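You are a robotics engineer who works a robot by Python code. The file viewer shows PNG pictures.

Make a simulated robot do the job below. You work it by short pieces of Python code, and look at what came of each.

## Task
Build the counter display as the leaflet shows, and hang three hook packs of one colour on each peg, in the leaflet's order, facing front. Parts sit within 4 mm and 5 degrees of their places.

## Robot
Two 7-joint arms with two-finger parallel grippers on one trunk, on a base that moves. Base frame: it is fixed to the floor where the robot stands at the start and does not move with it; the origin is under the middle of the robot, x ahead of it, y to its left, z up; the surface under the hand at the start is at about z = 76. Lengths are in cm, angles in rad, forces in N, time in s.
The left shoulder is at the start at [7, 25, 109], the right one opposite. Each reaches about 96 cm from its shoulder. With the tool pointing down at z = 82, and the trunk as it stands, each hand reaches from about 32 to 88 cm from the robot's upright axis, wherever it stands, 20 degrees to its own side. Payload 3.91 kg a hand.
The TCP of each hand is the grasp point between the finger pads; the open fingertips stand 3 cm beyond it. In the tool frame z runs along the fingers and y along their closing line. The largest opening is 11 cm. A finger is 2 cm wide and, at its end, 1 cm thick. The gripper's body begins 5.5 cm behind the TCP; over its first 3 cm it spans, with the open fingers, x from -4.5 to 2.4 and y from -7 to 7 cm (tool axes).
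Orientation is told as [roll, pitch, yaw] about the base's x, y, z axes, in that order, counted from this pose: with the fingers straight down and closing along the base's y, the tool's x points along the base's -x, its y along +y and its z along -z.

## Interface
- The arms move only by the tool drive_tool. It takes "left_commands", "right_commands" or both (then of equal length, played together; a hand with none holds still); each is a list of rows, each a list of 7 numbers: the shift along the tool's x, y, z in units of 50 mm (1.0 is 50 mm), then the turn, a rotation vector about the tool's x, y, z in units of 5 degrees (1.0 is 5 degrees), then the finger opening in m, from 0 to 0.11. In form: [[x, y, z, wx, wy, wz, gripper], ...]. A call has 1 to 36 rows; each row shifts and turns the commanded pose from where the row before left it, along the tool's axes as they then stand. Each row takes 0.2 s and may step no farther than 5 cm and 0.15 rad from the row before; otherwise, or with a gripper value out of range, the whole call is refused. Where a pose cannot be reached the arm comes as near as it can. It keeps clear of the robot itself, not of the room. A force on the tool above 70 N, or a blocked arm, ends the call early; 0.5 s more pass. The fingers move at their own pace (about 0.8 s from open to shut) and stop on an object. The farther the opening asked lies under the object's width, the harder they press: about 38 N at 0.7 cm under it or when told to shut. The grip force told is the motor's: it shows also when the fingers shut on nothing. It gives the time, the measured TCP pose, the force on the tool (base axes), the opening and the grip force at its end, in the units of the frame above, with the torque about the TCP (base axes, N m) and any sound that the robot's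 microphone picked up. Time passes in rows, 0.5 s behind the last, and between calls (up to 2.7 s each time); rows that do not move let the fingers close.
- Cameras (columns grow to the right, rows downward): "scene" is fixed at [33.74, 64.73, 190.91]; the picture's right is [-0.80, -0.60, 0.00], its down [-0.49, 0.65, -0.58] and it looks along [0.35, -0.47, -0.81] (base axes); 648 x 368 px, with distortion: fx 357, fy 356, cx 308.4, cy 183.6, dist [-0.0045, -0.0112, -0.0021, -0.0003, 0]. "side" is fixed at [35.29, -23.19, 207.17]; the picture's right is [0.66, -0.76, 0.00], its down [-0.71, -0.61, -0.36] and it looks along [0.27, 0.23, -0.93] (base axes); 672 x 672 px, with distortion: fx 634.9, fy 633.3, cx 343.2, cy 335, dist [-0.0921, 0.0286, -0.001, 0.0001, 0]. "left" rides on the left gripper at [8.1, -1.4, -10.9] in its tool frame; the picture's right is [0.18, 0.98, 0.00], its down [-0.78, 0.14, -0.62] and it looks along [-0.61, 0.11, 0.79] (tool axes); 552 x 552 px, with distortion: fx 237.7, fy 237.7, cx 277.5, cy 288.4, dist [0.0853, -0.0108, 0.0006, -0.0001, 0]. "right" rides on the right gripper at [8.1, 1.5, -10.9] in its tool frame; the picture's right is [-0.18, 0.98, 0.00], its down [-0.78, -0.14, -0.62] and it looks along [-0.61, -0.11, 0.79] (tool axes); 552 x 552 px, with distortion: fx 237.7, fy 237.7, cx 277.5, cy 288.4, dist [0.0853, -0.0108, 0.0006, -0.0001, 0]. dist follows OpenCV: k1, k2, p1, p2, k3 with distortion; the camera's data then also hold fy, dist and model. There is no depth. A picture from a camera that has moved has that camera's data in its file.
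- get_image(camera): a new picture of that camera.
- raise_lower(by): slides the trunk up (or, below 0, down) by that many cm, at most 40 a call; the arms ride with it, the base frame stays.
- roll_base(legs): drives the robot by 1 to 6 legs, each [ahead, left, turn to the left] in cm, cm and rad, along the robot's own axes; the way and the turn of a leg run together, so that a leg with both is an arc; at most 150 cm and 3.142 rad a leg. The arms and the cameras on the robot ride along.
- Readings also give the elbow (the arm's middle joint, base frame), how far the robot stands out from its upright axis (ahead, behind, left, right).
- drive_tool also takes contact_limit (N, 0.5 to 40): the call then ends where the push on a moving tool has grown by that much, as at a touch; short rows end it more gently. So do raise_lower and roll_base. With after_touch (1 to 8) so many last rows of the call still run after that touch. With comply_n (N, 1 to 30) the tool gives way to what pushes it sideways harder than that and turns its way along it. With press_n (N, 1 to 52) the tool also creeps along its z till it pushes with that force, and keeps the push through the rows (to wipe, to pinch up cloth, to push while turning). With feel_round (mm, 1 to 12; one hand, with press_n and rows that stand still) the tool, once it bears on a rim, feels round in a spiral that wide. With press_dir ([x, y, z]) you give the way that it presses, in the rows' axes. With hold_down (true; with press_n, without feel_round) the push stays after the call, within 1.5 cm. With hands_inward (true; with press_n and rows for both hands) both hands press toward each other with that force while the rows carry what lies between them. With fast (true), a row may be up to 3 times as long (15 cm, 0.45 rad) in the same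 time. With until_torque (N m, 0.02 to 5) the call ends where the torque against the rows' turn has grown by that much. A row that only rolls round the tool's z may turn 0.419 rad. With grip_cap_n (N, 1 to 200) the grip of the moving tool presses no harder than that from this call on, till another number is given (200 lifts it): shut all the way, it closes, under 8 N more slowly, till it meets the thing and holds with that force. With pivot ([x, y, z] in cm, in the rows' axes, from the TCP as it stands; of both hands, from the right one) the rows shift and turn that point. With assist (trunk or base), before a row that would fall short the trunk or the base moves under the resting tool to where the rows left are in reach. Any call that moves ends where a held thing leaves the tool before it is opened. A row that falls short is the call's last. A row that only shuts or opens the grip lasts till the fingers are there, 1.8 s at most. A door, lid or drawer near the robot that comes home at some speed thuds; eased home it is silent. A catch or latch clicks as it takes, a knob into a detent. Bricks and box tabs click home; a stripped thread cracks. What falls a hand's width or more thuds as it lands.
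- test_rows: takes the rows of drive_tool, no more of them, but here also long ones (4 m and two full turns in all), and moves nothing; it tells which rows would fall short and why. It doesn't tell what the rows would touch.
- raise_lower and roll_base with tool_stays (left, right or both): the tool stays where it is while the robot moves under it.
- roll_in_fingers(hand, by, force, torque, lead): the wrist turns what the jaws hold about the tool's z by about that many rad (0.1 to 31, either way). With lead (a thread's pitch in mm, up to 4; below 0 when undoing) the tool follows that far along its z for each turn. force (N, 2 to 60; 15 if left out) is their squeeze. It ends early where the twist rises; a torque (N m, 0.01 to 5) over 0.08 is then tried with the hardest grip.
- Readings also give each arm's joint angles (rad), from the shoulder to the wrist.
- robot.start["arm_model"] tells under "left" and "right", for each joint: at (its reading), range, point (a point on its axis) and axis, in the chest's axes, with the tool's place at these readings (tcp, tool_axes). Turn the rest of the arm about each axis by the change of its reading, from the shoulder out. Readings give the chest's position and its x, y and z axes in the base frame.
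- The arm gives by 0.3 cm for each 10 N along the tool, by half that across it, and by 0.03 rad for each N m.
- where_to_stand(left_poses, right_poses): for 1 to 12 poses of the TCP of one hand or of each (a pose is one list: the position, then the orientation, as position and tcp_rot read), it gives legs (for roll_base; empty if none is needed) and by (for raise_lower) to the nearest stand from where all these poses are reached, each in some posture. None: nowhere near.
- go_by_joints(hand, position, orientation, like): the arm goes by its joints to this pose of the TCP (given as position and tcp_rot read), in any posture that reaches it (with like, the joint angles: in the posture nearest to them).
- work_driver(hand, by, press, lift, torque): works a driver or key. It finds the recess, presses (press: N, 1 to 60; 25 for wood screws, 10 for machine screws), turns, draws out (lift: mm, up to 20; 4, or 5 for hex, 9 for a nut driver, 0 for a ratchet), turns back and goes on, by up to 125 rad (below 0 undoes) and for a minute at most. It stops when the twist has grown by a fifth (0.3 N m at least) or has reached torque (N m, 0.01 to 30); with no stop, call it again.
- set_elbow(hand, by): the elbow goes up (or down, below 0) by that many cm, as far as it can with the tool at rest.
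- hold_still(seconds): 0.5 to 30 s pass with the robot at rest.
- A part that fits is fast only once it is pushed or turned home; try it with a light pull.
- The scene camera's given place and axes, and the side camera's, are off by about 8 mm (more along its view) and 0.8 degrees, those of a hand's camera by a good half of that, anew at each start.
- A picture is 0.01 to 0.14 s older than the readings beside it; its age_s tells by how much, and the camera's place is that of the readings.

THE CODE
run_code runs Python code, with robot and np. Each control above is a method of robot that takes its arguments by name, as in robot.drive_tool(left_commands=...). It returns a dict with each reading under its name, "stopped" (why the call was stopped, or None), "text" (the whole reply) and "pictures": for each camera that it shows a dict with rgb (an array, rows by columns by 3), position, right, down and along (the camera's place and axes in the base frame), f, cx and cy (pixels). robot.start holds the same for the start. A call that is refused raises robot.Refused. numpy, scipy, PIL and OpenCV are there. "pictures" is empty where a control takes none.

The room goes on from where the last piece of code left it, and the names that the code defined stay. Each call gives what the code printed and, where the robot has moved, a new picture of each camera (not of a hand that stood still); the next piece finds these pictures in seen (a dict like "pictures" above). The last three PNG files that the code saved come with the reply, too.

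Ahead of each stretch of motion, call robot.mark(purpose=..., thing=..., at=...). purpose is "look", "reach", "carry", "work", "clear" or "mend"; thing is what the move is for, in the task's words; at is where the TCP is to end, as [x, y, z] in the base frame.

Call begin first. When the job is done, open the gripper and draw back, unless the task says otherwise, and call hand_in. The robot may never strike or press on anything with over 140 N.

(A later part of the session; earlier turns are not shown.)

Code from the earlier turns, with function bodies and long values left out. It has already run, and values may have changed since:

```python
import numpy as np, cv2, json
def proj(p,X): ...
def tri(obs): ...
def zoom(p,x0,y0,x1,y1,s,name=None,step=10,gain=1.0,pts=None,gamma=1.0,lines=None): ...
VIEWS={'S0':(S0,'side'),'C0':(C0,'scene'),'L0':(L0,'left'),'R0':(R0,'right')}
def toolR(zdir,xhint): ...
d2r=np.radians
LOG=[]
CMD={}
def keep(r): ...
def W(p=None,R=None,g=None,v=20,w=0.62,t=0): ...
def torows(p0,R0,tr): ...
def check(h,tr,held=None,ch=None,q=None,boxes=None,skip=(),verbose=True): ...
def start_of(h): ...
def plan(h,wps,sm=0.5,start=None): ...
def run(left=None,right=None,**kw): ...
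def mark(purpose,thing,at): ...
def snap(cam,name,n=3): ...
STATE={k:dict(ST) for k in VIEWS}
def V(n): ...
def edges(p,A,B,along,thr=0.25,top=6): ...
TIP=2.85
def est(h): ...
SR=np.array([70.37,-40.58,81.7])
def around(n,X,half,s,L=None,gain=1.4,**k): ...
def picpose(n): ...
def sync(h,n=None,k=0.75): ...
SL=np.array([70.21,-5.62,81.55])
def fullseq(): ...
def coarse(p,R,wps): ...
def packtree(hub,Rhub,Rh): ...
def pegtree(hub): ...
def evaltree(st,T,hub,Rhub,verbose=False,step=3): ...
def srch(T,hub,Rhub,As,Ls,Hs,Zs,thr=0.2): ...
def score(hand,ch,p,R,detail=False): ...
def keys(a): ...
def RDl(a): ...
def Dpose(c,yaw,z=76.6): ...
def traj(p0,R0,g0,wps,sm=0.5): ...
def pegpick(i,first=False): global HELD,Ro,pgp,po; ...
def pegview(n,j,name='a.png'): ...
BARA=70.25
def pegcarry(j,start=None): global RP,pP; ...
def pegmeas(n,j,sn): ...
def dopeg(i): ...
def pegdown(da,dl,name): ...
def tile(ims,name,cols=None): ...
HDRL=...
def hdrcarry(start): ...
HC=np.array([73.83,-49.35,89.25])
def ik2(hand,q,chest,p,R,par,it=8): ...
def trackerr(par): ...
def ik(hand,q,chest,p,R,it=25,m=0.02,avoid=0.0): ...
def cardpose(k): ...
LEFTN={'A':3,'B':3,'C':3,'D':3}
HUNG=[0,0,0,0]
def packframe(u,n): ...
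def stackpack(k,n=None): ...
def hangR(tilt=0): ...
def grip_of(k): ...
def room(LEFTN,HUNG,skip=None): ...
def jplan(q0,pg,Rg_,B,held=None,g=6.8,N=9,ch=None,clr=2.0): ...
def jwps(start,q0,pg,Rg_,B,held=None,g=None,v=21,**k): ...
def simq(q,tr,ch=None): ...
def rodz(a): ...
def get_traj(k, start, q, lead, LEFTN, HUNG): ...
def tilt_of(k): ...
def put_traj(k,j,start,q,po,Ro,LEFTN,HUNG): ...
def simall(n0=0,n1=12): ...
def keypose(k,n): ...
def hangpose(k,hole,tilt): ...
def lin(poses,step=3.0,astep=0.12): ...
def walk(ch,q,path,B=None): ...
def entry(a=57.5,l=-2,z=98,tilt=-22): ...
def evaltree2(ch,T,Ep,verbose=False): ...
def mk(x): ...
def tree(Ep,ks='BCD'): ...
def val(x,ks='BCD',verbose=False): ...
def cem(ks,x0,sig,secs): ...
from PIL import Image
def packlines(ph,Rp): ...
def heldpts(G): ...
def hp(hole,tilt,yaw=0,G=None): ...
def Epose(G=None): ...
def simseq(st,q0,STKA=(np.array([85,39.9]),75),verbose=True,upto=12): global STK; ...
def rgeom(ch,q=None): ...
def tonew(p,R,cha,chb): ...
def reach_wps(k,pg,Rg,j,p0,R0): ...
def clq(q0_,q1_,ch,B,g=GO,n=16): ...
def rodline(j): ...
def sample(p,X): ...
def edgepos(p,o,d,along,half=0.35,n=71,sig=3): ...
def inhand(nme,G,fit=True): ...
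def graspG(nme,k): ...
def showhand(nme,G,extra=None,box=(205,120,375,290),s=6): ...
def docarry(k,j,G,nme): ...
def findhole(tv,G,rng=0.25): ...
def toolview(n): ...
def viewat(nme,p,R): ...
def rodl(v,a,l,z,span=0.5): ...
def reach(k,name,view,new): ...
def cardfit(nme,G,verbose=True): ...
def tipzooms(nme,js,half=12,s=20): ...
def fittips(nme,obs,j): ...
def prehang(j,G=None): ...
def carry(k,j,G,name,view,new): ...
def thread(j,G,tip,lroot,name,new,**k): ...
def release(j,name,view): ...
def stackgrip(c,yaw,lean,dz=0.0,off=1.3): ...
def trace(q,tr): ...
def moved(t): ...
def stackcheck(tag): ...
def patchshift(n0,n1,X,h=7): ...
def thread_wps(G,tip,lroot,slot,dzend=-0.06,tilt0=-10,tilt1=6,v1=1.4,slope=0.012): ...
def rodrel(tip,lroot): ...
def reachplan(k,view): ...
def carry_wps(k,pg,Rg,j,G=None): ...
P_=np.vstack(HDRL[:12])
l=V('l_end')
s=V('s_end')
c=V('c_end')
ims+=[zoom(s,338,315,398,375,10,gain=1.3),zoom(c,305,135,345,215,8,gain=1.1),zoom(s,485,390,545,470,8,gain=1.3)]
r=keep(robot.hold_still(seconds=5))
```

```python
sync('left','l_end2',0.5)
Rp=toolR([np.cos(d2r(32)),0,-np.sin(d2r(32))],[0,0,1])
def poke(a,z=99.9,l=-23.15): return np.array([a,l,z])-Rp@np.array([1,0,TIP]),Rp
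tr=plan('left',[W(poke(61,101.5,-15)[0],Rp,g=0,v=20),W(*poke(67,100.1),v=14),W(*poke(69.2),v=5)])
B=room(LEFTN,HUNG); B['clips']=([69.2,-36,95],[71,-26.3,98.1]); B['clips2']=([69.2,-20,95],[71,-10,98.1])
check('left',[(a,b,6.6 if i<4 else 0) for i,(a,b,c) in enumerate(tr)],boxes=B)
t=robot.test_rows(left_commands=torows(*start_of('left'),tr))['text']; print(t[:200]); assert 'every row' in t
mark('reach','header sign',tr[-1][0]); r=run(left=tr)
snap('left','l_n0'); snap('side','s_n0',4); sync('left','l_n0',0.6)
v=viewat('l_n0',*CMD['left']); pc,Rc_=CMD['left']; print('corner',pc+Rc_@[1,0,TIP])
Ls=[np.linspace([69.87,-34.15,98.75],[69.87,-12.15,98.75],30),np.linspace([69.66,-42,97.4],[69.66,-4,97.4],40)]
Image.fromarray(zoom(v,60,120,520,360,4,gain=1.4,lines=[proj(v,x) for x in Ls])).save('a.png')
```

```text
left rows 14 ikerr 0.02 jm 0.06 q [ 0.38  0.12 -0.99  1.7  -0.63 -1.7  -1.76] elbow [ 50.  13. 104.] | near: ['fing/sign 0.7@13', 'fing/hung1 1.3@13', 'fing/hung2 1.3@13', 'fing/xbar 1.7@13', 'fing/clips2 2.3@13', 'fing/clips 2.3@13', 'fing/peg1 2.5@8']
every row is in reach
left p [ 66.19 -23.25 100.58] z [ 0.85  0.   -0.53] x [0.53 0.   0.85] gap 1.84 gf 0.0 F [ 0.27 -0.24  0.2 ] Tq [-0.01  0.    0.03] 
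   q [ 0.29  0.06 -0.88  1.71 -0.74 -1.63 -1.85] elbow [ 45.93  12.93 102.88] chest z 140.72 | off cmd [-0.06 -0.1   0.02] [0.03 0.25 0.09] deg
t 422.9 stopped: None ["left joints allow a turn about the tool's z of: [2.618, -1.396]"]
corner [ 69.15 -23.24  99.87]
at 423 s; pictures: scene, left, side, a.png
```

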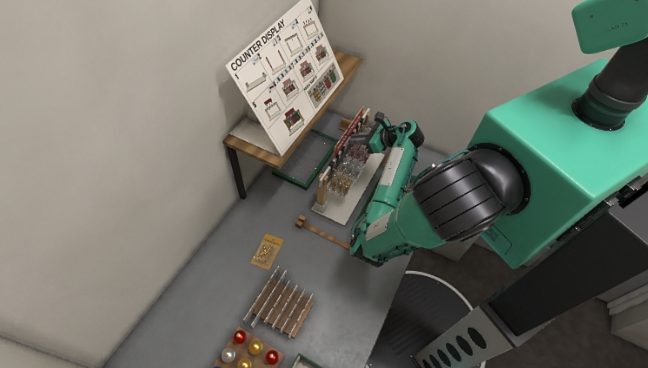

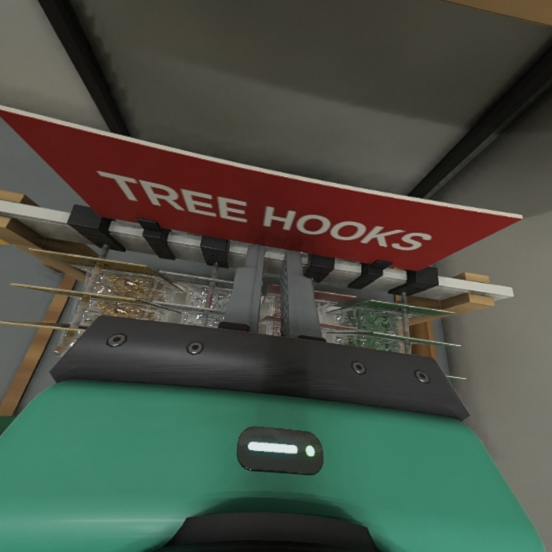

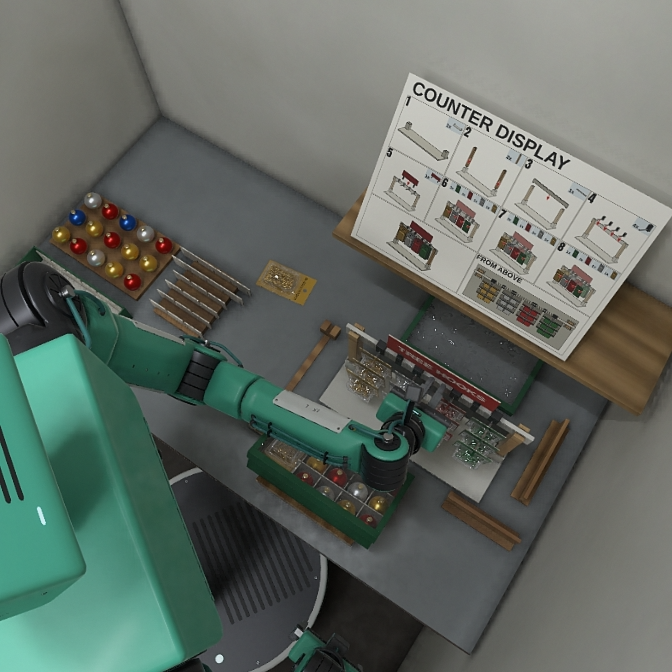

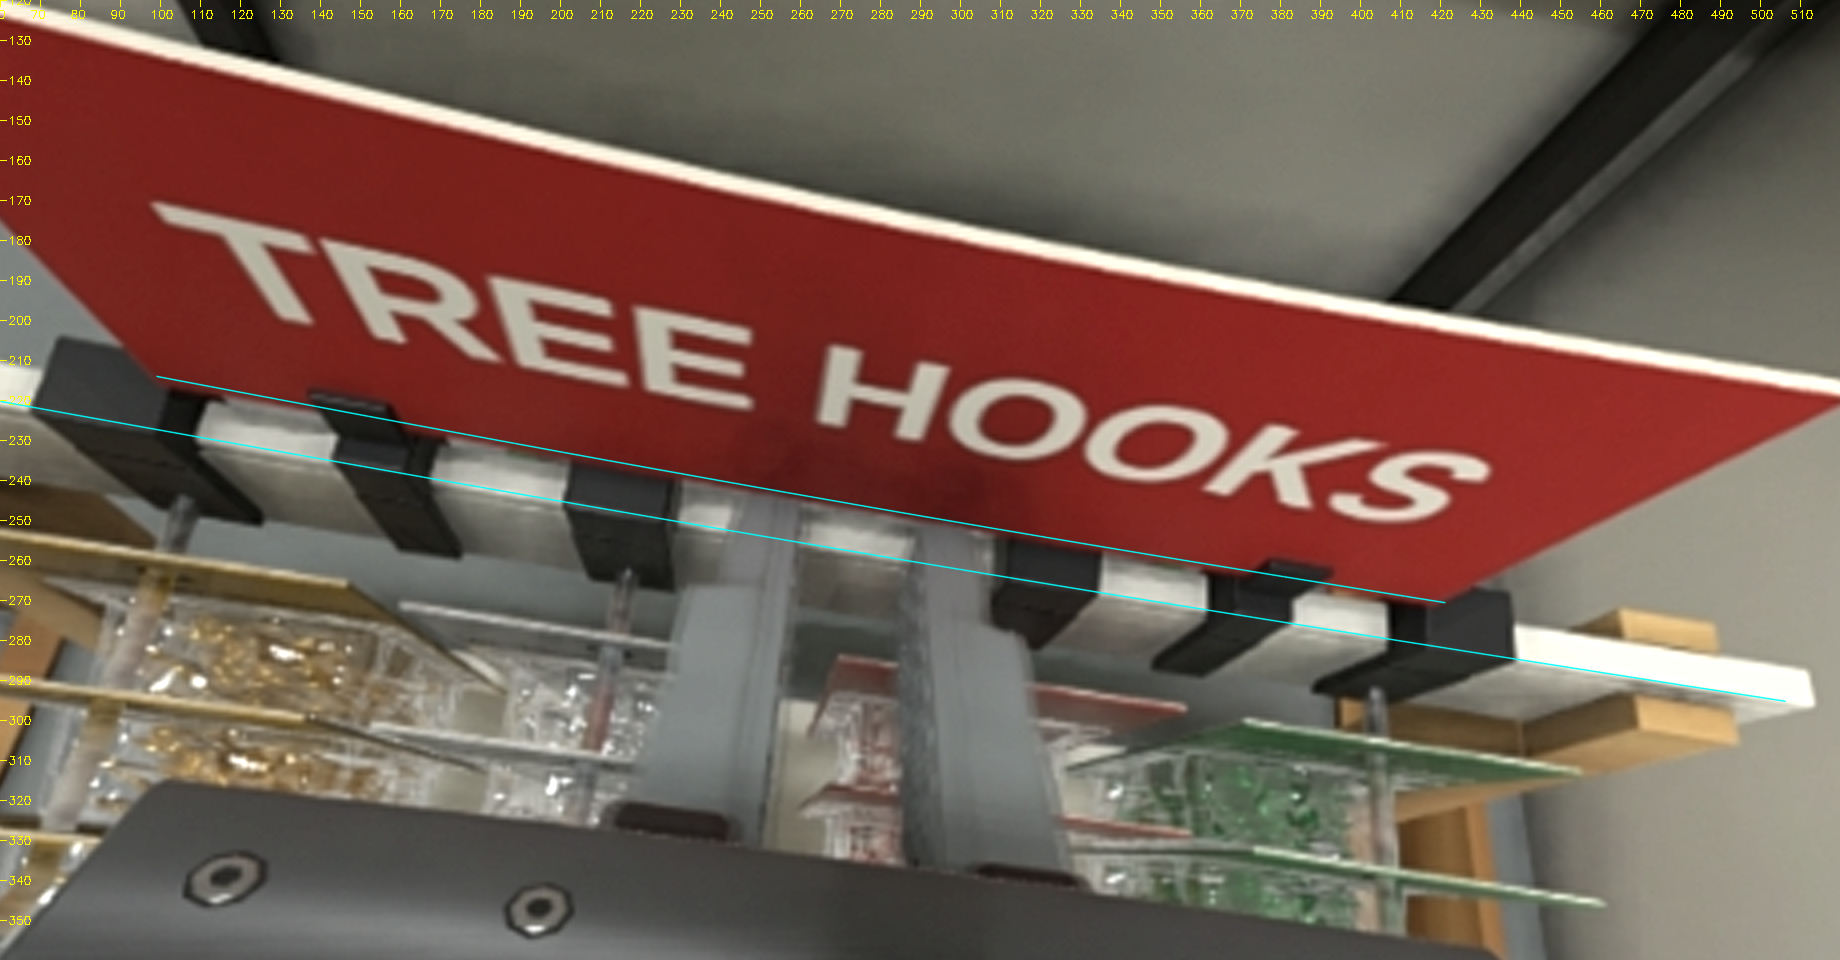

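```python
p,R=CMD['left']
tr=plan('left',[W(p+[1.03,0,0],R,v=0.9)],sm=0.3)
mark('work','header sign',tr[-1][0]); r=run(left=tr,contact_limit=3)
snap('side','s_n1',4); snap('left','l_n1')
def leanreport(nme):
    v=V(nme); o=[]
    for lq in (-13.2,-33):
        e=edges(v,[69,lq,105.3],[71.5,lq,105.3],[0,0.6,0],top=4,thr=0.5); o.append(e)
    print(nme,'sign top',o)
    print('   bar top',[edges(v,[69,lq,97.4],[71.5,lq,97.4],[0,0.6,0],top=3,thr=0.5) for lq in (-8.3,-38.5)])
    print('   ',[(nm,patchshift('s_end2',nme,X,h)) for nm,X,h in (('barR',[70.05,-42.8,97.3],5),('barL',[70.05,-3.4,97.3],5),('baseR',[58.9,-42.2,76.5],5),('baseL',[58.9,-4,76.5],5))])
leanreport('s_n0'); leanreport('s_n1')
```

```text
left p [ 67.35 -23.26 100.43] z [ 0.85 -0.   -0.53] x [0.53 0.   0.85] gap 0.00 gf 30.0 F [-1.96 -0.36  0.7 ] Tq [ 0.02  0.02 -0.02] 
   q [ 0.3   0.07 -0.87  1.7  -0.72 -1.62 -1.85] elbow [ 46.51  12.7  102.9 ] chest z 140.72 | off cmd [ 0.12 -0.03 -0.11] [-0.14 -0.2  -0.07] deg
t 426.0 stopped: None ["left joints allow a turn about the tool's z of: [2.618, -1.571]"]
s_n0 sign top [[(69.65, 1.0), (69.88, -0.81)], [(69.66, 0.93), (69.91, -1.0)]]
   bar top [[(69.66, 0.89), (69.67, 0.89), (70.43, -1.0)], [(69.66, 0.71), (70.46, -1.0)]]
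    [('barR', (array([-0.01, -0.  ]), 0.01)), ('barL', (array([ 0.01, -0.01]), 0.01)), ('baseR', (array([-0.01, -0.  ]), 0.02)), ('baseL', (array([ 1.  , -0.99]), 0.99))]
s_n1 sign top [[(70.28, 1.0), (70.53, -0.79)], [(70.32, 1.0), (70.57, -0.89)]]
   bar top [[(69.89, 0.84), (70.7, -1.0)], [(69.93, 0.72), (70.73, -1.0)]]
    [('barR', (array([ 0.48, -1.41]), 0.06)), ('barL', (array([ 0.53, -1.22]), 0.1)), ('baseR', (array([ 0.01, -0.01]), 0.03)), ('baseL', (array([ 2.53, -2.82]), 1.28))]
at 426 s; pictures: scene, left, side
```

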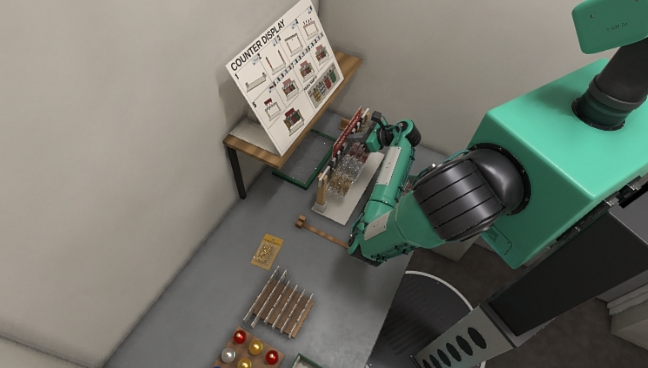

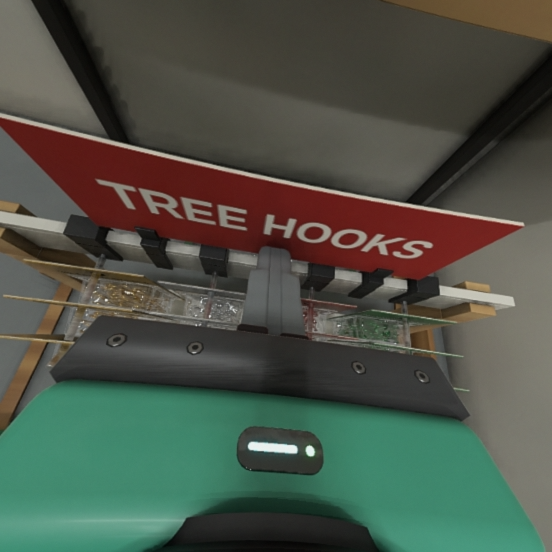

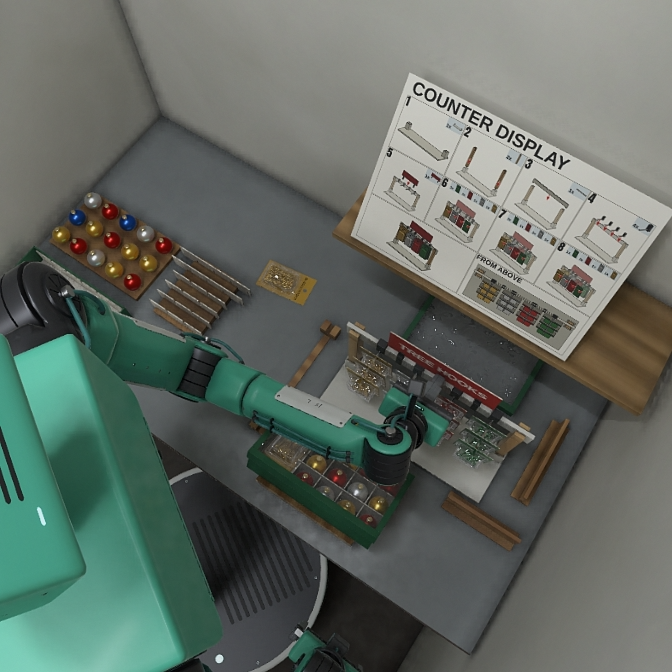

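```python
p,R=CMD['left']
tr=plan('left',[W(p-[0.7,0,0],R,v=0.6),W(p-[1.3,0,0],R,v=2)],sm=0.3)
mark('clear','header sign',tr[-1][0]); r=run(left=tr)
snap('side','s_n2',4); snap('left','l_n2'); leanreport('s_n2')
```

```text
left p [ 65.97 -23.16 100.64] z [ 0.85  0.   -0.53] x [0.53 0.   0.85] gap 0.00 gf 29.7 F [ 0.74 -0.5  -1.  ] Tq [0.02 0.04 0.02] 
   q [ 0.29  0.06 -0.89  1.71 -0.74 -1.64 -1.84] elbow [ 45.94  12.98 102.54] chest z 140.72 | off cmd [0.04 0.08 0.1 ] [-0.14 -0.2   0.05] deg
t 428.1 stopped: None ["left joints allow a turn about the tool's z of: [2.618, -1.571]"]
s_n2 sign top [[(69.6, 1.0), (69.85, -0.84)], [(69.63, 0.95), (69.88, -1.0)]]
   bar top [[(69.61, 0.91), (70.38, -1.0)], [(69.62, 0.65), (70.43, -1.0)]]
    [('barR', (array([-0.18,  0.02]), 0.04)), ('barL', (array([-0.11,  0.08]), 0.07)), ('baseR', (array([-0.01, -0.  ]), 0.01)), ('baseL', (array([ 0.75, -0.89]), 0.87))]
at 428 s; pictures: scene, left, side
```

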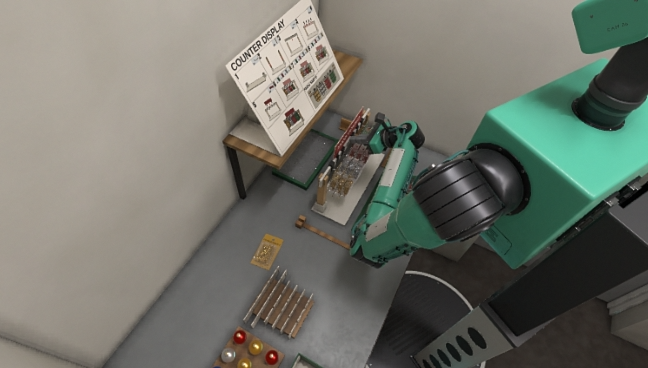

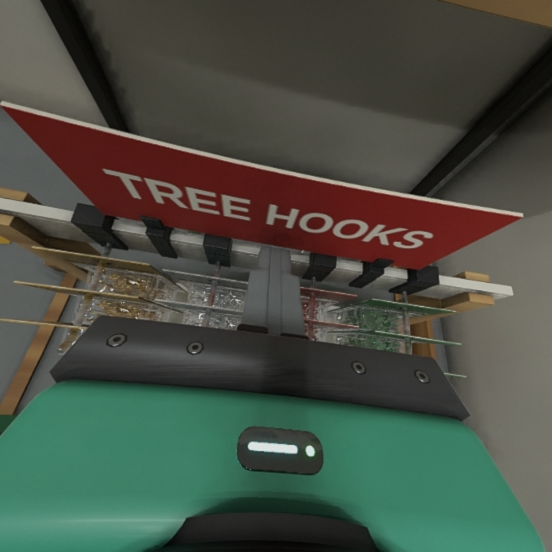

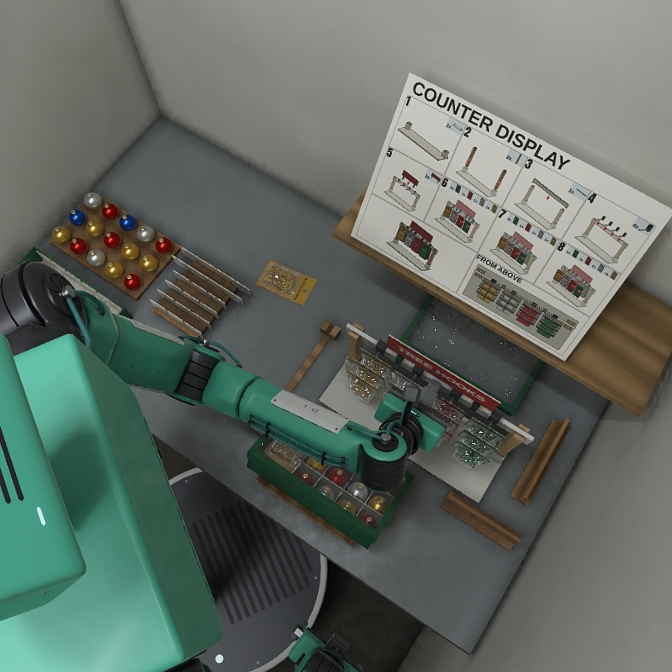

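```python
p,R=CMD['left']; print(p+R@[1,0,TIP])
tr=plan('left',[W(p+[0.75,0,0],R,v=2),W(p+[1.82,0,0],R,v=0.6)],sm=0.3)
mark('mend','header sign',tr[-1][0]); r=run(left=tr+[tr[-1]]*3,contact_limit=6)
if 'left' not in CMD: sync('left')
snap('side','s_n3',4); snap('left','l_n3'); snap('scene','c_n3',4); leanreport('s_n3')
print([(nm,patchshift('s_end2','s_n3',X,h)) for nm,X,h in (('basefront',[58.9,-30,76.5],5),('sockR',[70.4,-42,81.5],4),('pack3',[63,-38.5,96.5],5))])
print([(nm,patchshift('c_end','c_n3',X,h)) for nm,X,h in (('baseBL',[72.3,-3.6,76.5],4),('postLtop',[70,-5.6,97],5))])
```

```text
[ 68.88 -23.24  99.87]
left p [ 67.65 -23.27 100.58] z [ 0.85  0.   -0.53] x [0.53 0.   0.85] gap 0.00 gf 29.8 F [-3.49  0.34 -0.3 ] Tq [0.01 0.06 0.  ] 
   q [ 0.3   0.07 -0.87  1.7  -0.72 -1.61 -1.85] elbow [ 46.71  12.92 102.92] chest z 140.72 | off cmd [-0.1  -0.03  0.04] [-0.17  0.03  0.06] deg
t 431.5 stopped: None ["left joints allow a turn about the tool's z of: [2.618, -1.571]"]
s_n3 sign top [[(70.94, 1.0), (71.19, -0.78)], [(70.97, 1.0), (71.2, -0.89), (71.22, -0.89)]]
   bar top [[(70.23, 1.0), (71.02, -0.93)], [(70.27, 0.57), (71.04, -1.0)]]
    [('barR', (array([ 1.46, -2.75]), 0.07)), ('barL', (array([ 1.54, -2.62]), 0.13)), ('baseR', (array([ 0.  , -0.01]), 0.03)), ('baseL', (array([-2.82, -1.13]), 1.42))]
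[('basefront', (array([-0.32, -0.16]), 0.15)), ('sockR', (array([ 0.64, -1.2 ]), 0.11)), ('pack3', (array([1.54, 0.85]), 0.55))]
[('baseBL', (array([0.03, 0.03]), 0.11)), ('postLtop', (array([-1.37, -0.59]), 0.29))]
at 432 s; pictures: scene, left, side
```

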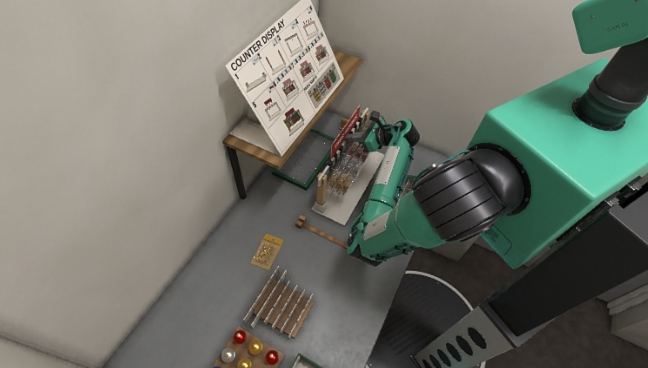

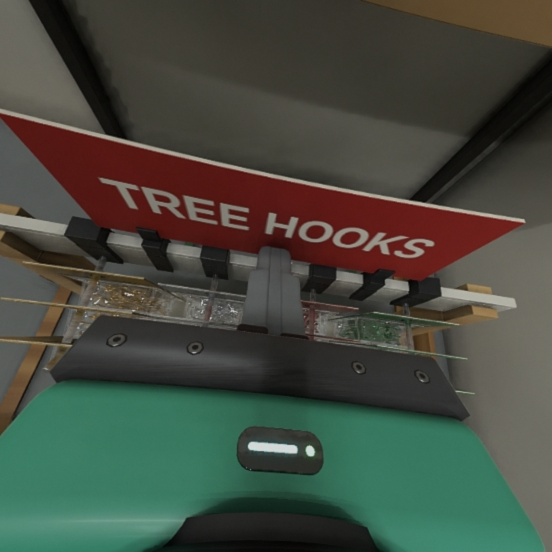

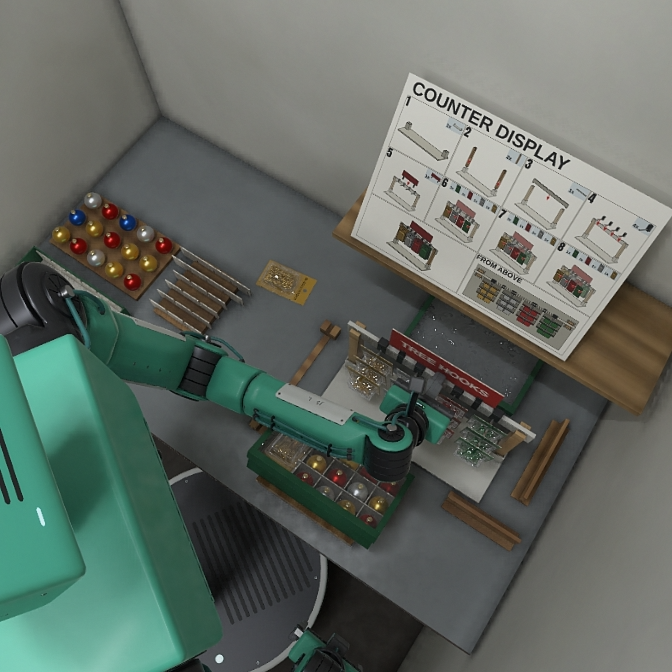

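```python
p,R=CMD['left']
tr=plan('left',[W(p+[0.27,0,0],R,v=0.5)],sm=0.2)
mark('mend','header sign',tr[-1][0]); r=run(left=tr+[tr[-1]]*2,contact_limit=4)
if 'left' not in CMD: sync('left')
snap('side','s_n4',4); leanreport('s_n4')
p,R=CMD['left']
tr=plan('left',[W(p-[1.45,0,0],R,v=0.6),W(p-[2.1,0,0],R,v=2)],sm=0.3)
mark('clear','header sign',tr[-1][0]); r=run(left=tr)
snap('side','s_n5',4); snap('left','l_n5'); leanreport('s_n5')
```

```text
left p [ 67.7  -23.16 100.64] z [ 0.85  0.   -0.53] x [0.53 0.   0.85] gap 0.00 gf 29.5 F [-6.67  0.64 -1.3 ] Tq [0.01 0.08 0.02] 
   q [ 0.31  0.07 -0.86  1.69 -0.71 -1.61 -1.85] elbow [ 46.85  13.03 103.14] chest z 140.68 | off cmd [-0.32  0.08  0.1 ] [-0.14  0.03  0.11] deg
t 432.9 stopped: None ["left joints allow a turn about the tool's z of: [2.618, -1.571]"]
s_n4 sign top [[(71.07, 1.0), (71.32, -0.82)], [(71.12, 1.0), (71.36, -0.86)]]
   bar top [[(70.28, 1.0), (70.3, 1.0), (71.07, -0.94)], [(70.36, 0.57), (71.11, -1.0)]]
    [('barR', (array([ 1.7 , -3.04]), 0.08)), ('barL', (array([ 1.87, -2.78]), 0.11)), ('baseR', (array([-0.  , -0.01]), 0.03)), ('baseL', (array([-1.47, -1.29]), 1.4))]
left p [ 66.12 -23.13 100.46] z [ 0.85  0.   -0.53] x [0.53 0.   0.85] gap 0.00 gf 29.8 F [-0.05 -0.4  -0.4 ] Tq [-0.02 -0.01  0.03] 
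   q [ 0.29  0.06 -0.89  1.71 -0.74 -1.64 -1.84] elbow [ 46.13  13.15 102.79] chest z 140.71 | off cmd [ 0.19  0.11 -0.08] [-0.14 -0.26  0.11] deg
t 436.4 stopped: None ["left joints allow a turn about the tool's z of: [2.618, -1.571]"]
s_n5 sign top [[(69.85, 1.0), (70.09, -0.8)], [(69.87, 0.91), (70.13, -1.0)]]
   bar top [[(69.76, 0.84), (69.78, 0.84), (70.55, -1.0)], [(69.78, 0.69), (70.62, -1.0)]]
    [('barR', (array([ 0.29, -0.65]), 0.03)), ('barL', (array([ 0.37, -0.58]), 0.08)), ('baseR', (array([-0.01, -0.01]), 0.02)), ('baseL', (array([ 0.72, -0.93]), 0.86))]
at 436 s; pictures: scene, left, side
```

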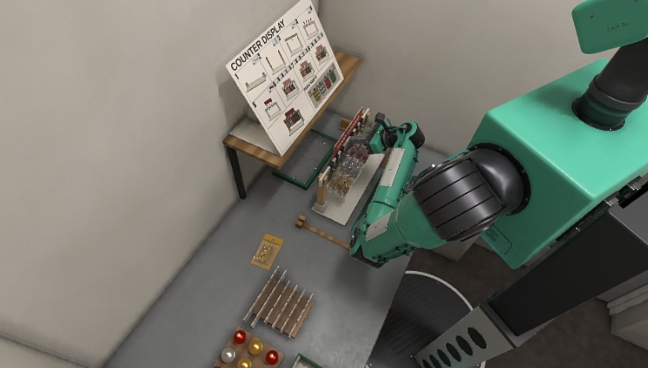

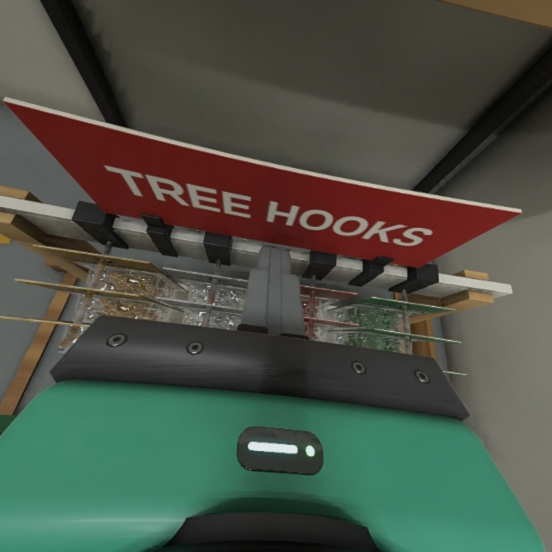

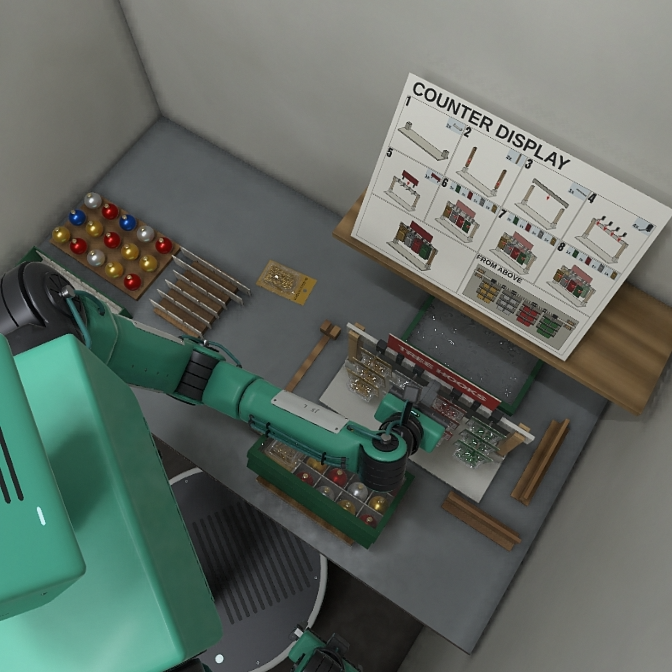

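```python
p,R=CMD['left']; fin=(np.array([53,-17,104.]),toolR([np.cos(d2r(40)),-0.12,-np.sin(d2r(40))],[0,0,1]))
tr=plan('left',[W(p+[-4,0,1.2],R,g=0,v=12),W(*fin,g=8,v=16)])
check('left',tr,boxes=room(LEFTN,HUNG))
t=robot.test_rows(left_commands=torows(*start_of('left'),tr))['text']; print(t[:200]); assert 'every row' in t
mark('clear','header sign',fin[0]); r=run(left=tr)
snap('left','l_f',4); snap('side','s_f',4); snap('scene','c_f',4); leanreport('s_f')
Image.fromarray(around('s_f',[67,-23,93],(115,90),8,gain=1.3)).save('a.png')
Image.fromarray(zoom(V('l_f'),60,0,552,330,3.8,gain=1.4)).save('b.png')
```

```text
left rows 8 ikerr 0.01 jm 0.22 q [ 0.08  0.12 -1.01  2.11 -0.75 -1.79 -2.01] elbow [ 40.  19. 101.] | near: ['fing/sign 1.2@0', 'fing/hung2 1.4@0', 'fing/hung1 1.4@0', 'fing/xbar 2.3@0']
every row is in reach
left p [ 52.99 -16.96 104.01] z [ 0.76 -0.12 -0.64] x [ 0.63 -0.1   0.77] gap 8.01 gf 0.0 F [0.74 0.31 0.6 ] Tq [ 0.    0.   -0.05] 
   q [ 0.04  0.1  -0.98  2.11 -0.79 -1.76 -2.04] elbow [ 38.48  19.   100.94] chest z 140.75 | off cmd [-0.01  0.04  0.01] [-0.01 -0.08 -0.23] deg
t 438.5 stopped: None ["left joints allow a turn about the tool's z of: [1.222, -1.571]"]
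s_f sign top [[(69.85, 1.0), (70.09, -0.81)], [(69.87, 0.92), (70.13, -1.0)]]
   bar top [[(69.76, 0.8), (69.78, 0.8), (70.55, -1.0)], [(69.78, 0.69), (70.62, -1.0)]]
    [('barR', (array([ 0.29, -0.65]), 0.03)), ('barL', (array([ 0.37, -0.58]), 0.08)), ('baseR', (array([-0.01, -0.  ]), 0.02)), ('baseL', (array([ 0.06, -0.05]), 0.06))]
at 438 s; pictures: scene, left, side, a.png, b.png
```

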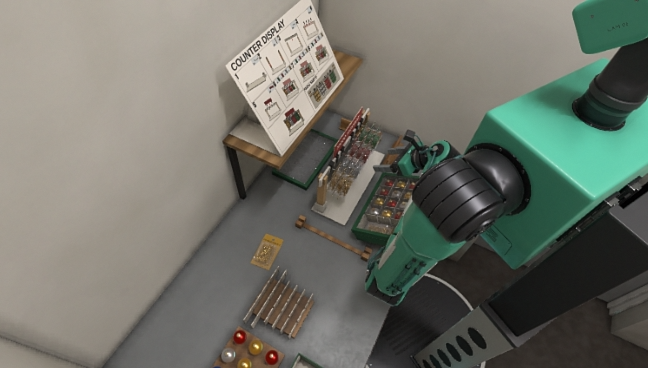

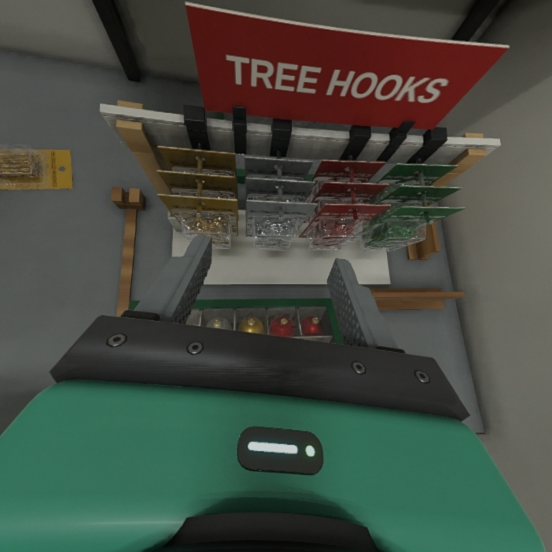

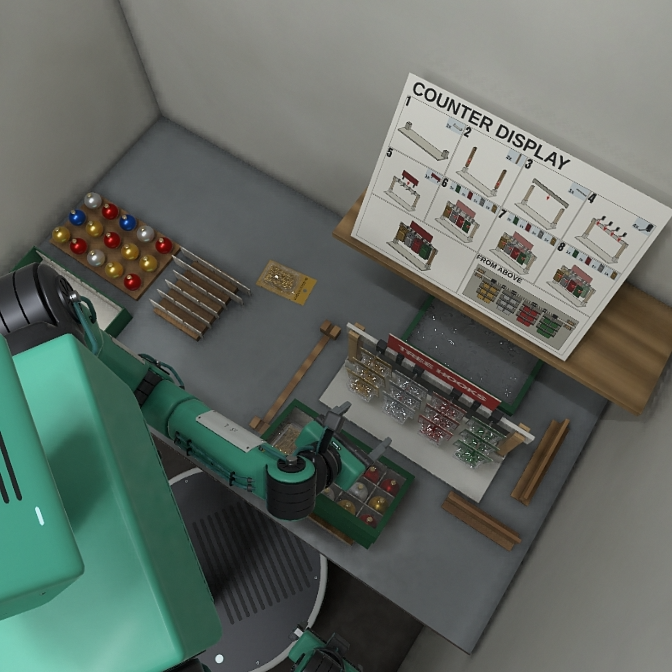

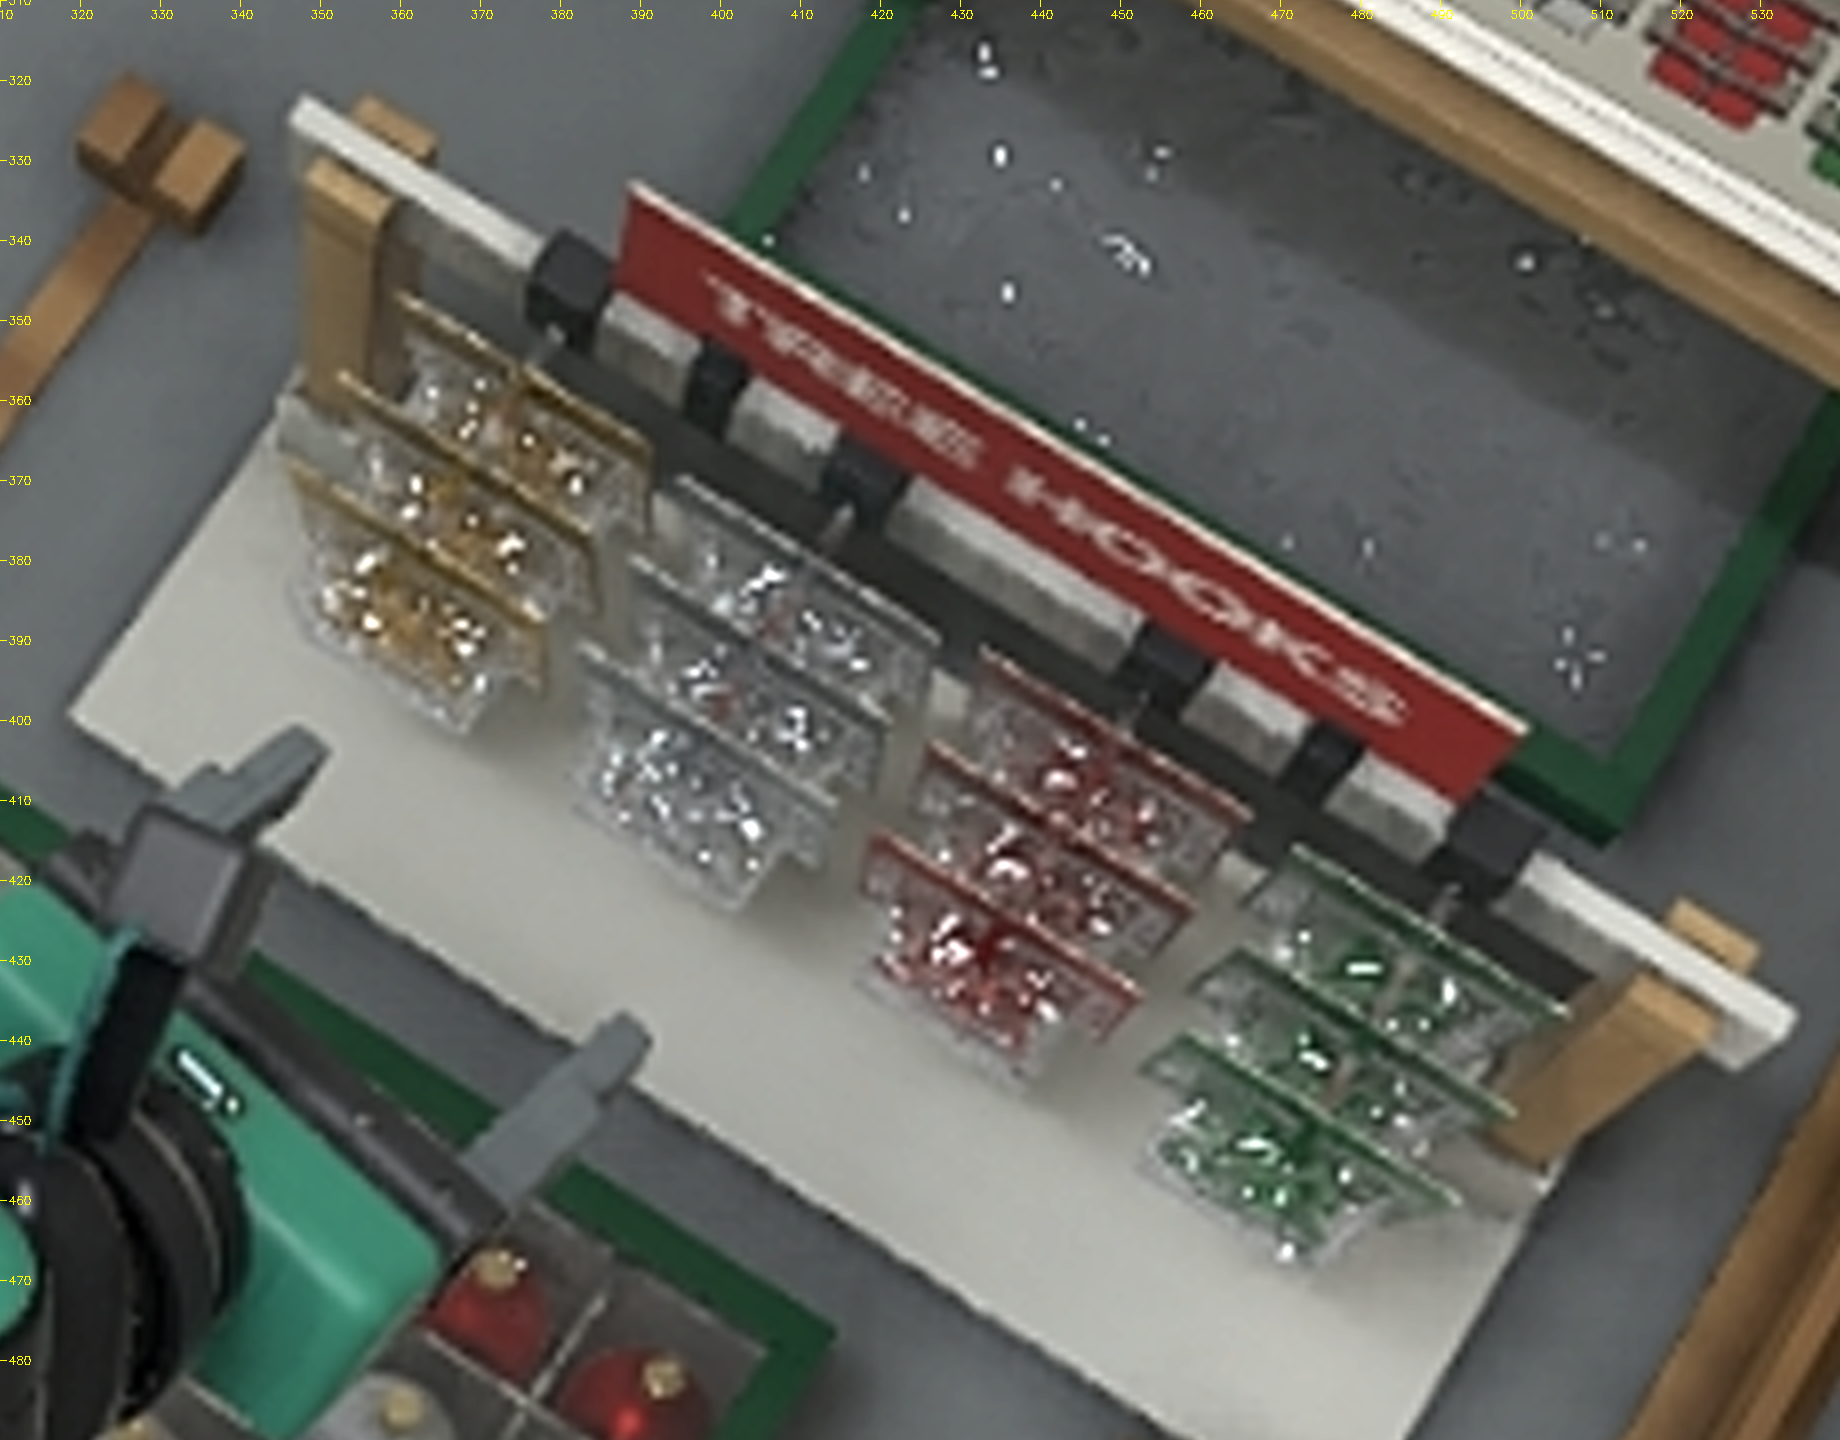

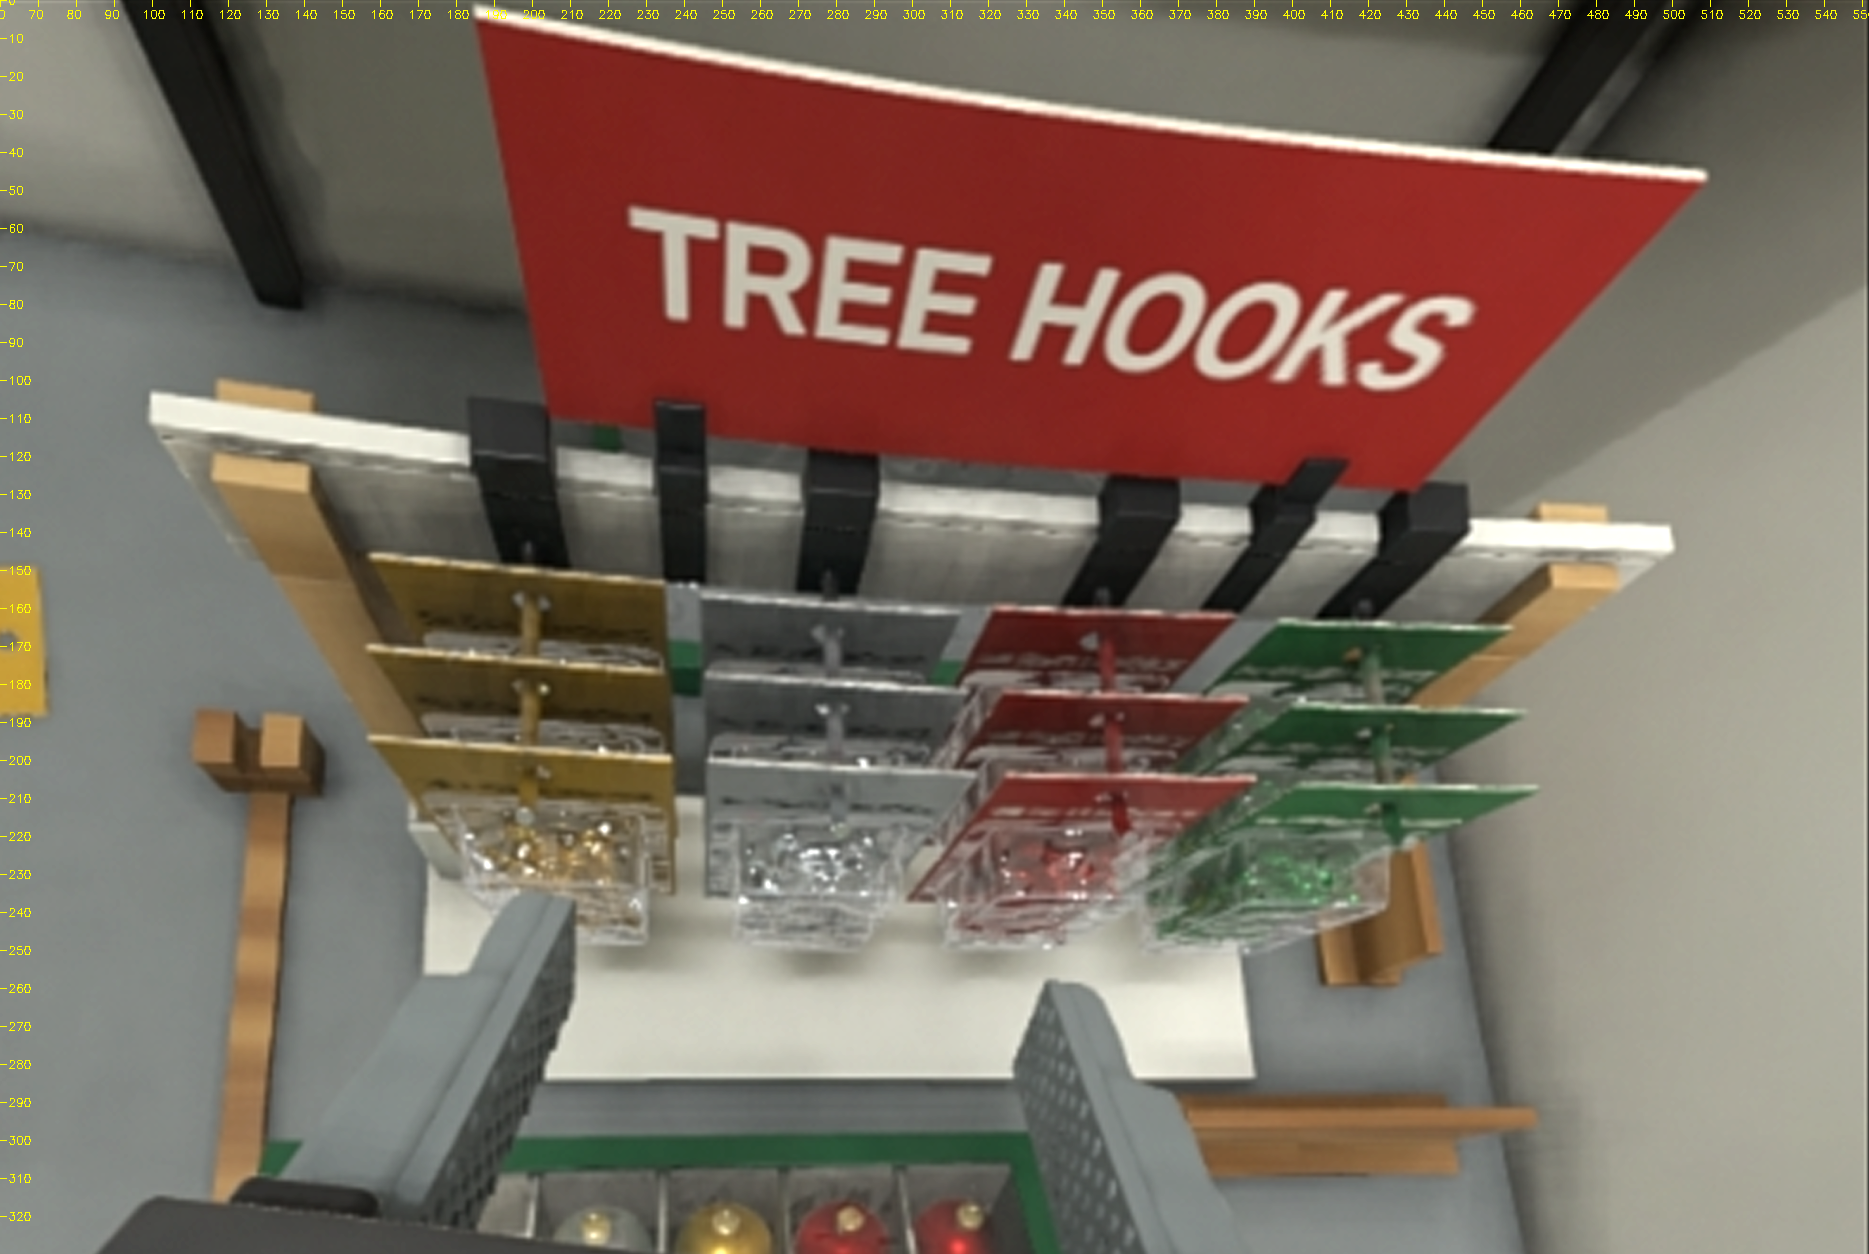

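```python
l=V('l_f'); s=V('s_f')
print('sign top L',tri([(l,np.array([185.0,2.8])),(s,np.array([389.0,333.0]))]))
print('sign top R',tri([(l,np.array([508.6,46.2])),(s,np.array([500.7,401.0]))]))
print('bar top L',tri([(l,np.array([99.6,106.8])),(s,np.array([347.2,323.4]))]))
print('bar top R',tri([(l,np.array([500.0,141.6])),(s,np.array([533.6,438.0]))]))
s0=robot.start['pictures']['side']['rgb']; c0=robot.start['pictures']['scene']['rgb']
tile([np.uint8(s0),np.uint8(s['rgb']),np.uint8(c0),np.uint8(V('c_f')['rgb'])],'a.png',2)
print([ (x['t'],x.get('sound')) for x in LOG if x.get('sound')])
```

```text
sign top L (array([ 70.1 , -12.07, 105.02]), [array([0.8, 0.2]), array([-0.2, -0.1])])
sign top R (array([ 70.13, -34.11, 105.03]), [array([-0.1, -0.2]), array([0. , 0.1])])
bar top L (array([70.17, -3.38, 97.31]), [array([ 1.2, -0.3]), array([-0.5, -0. ])])
bar top R (array([ 70.34, -42.79,  97.17]), [array([0.1, 0.1]), array([ 0. , -0.1])])
[]
at 438 s; pictures: a.png
```

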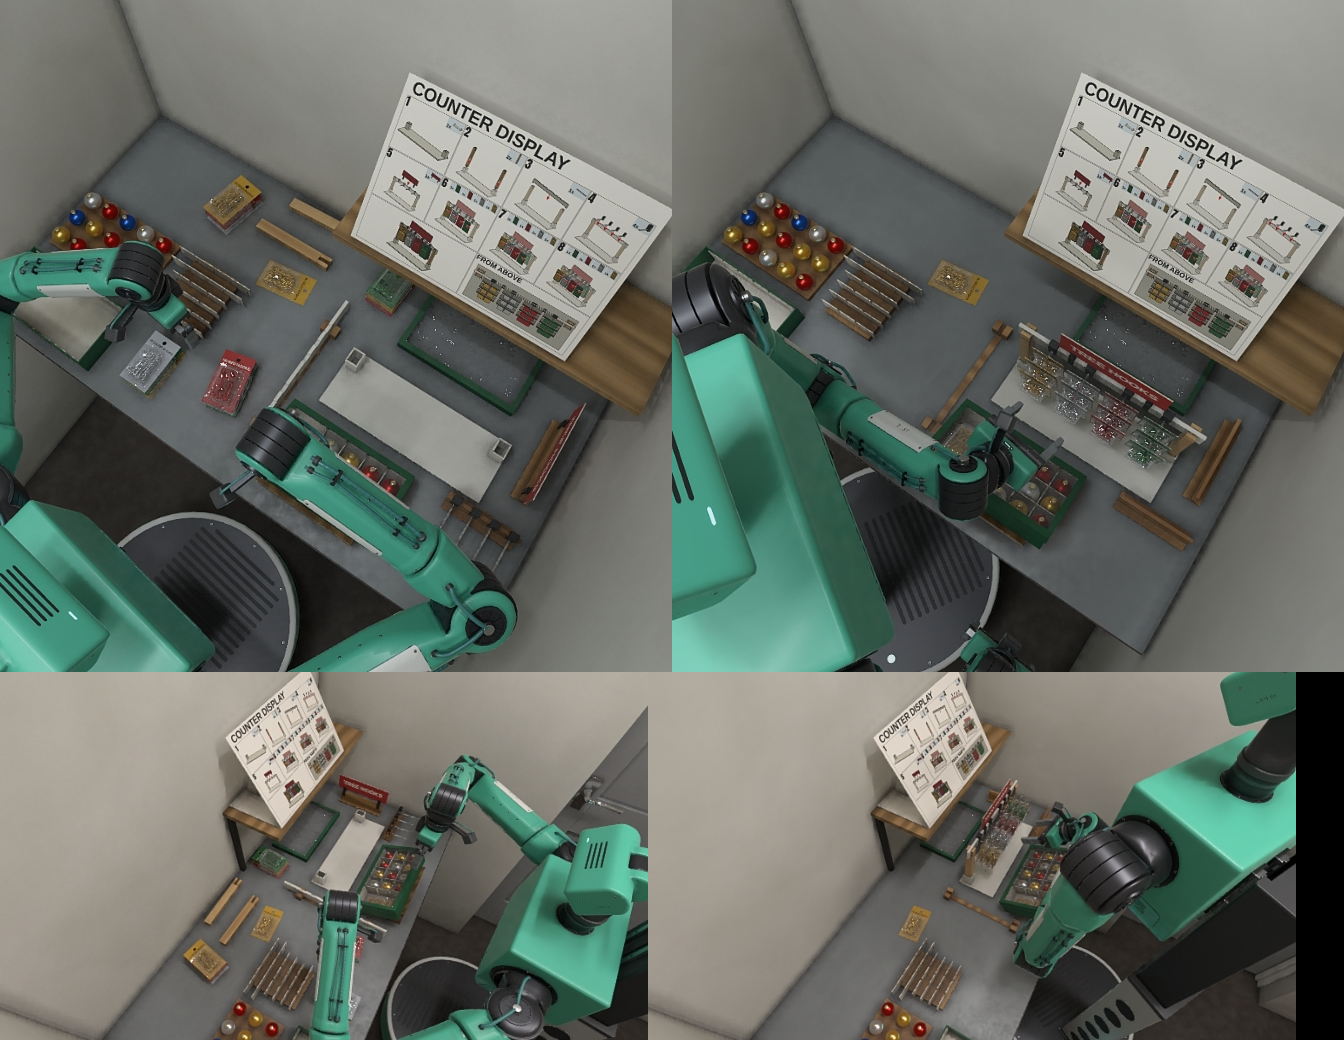

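Request:
hand_in()

```text
Handed in.
```

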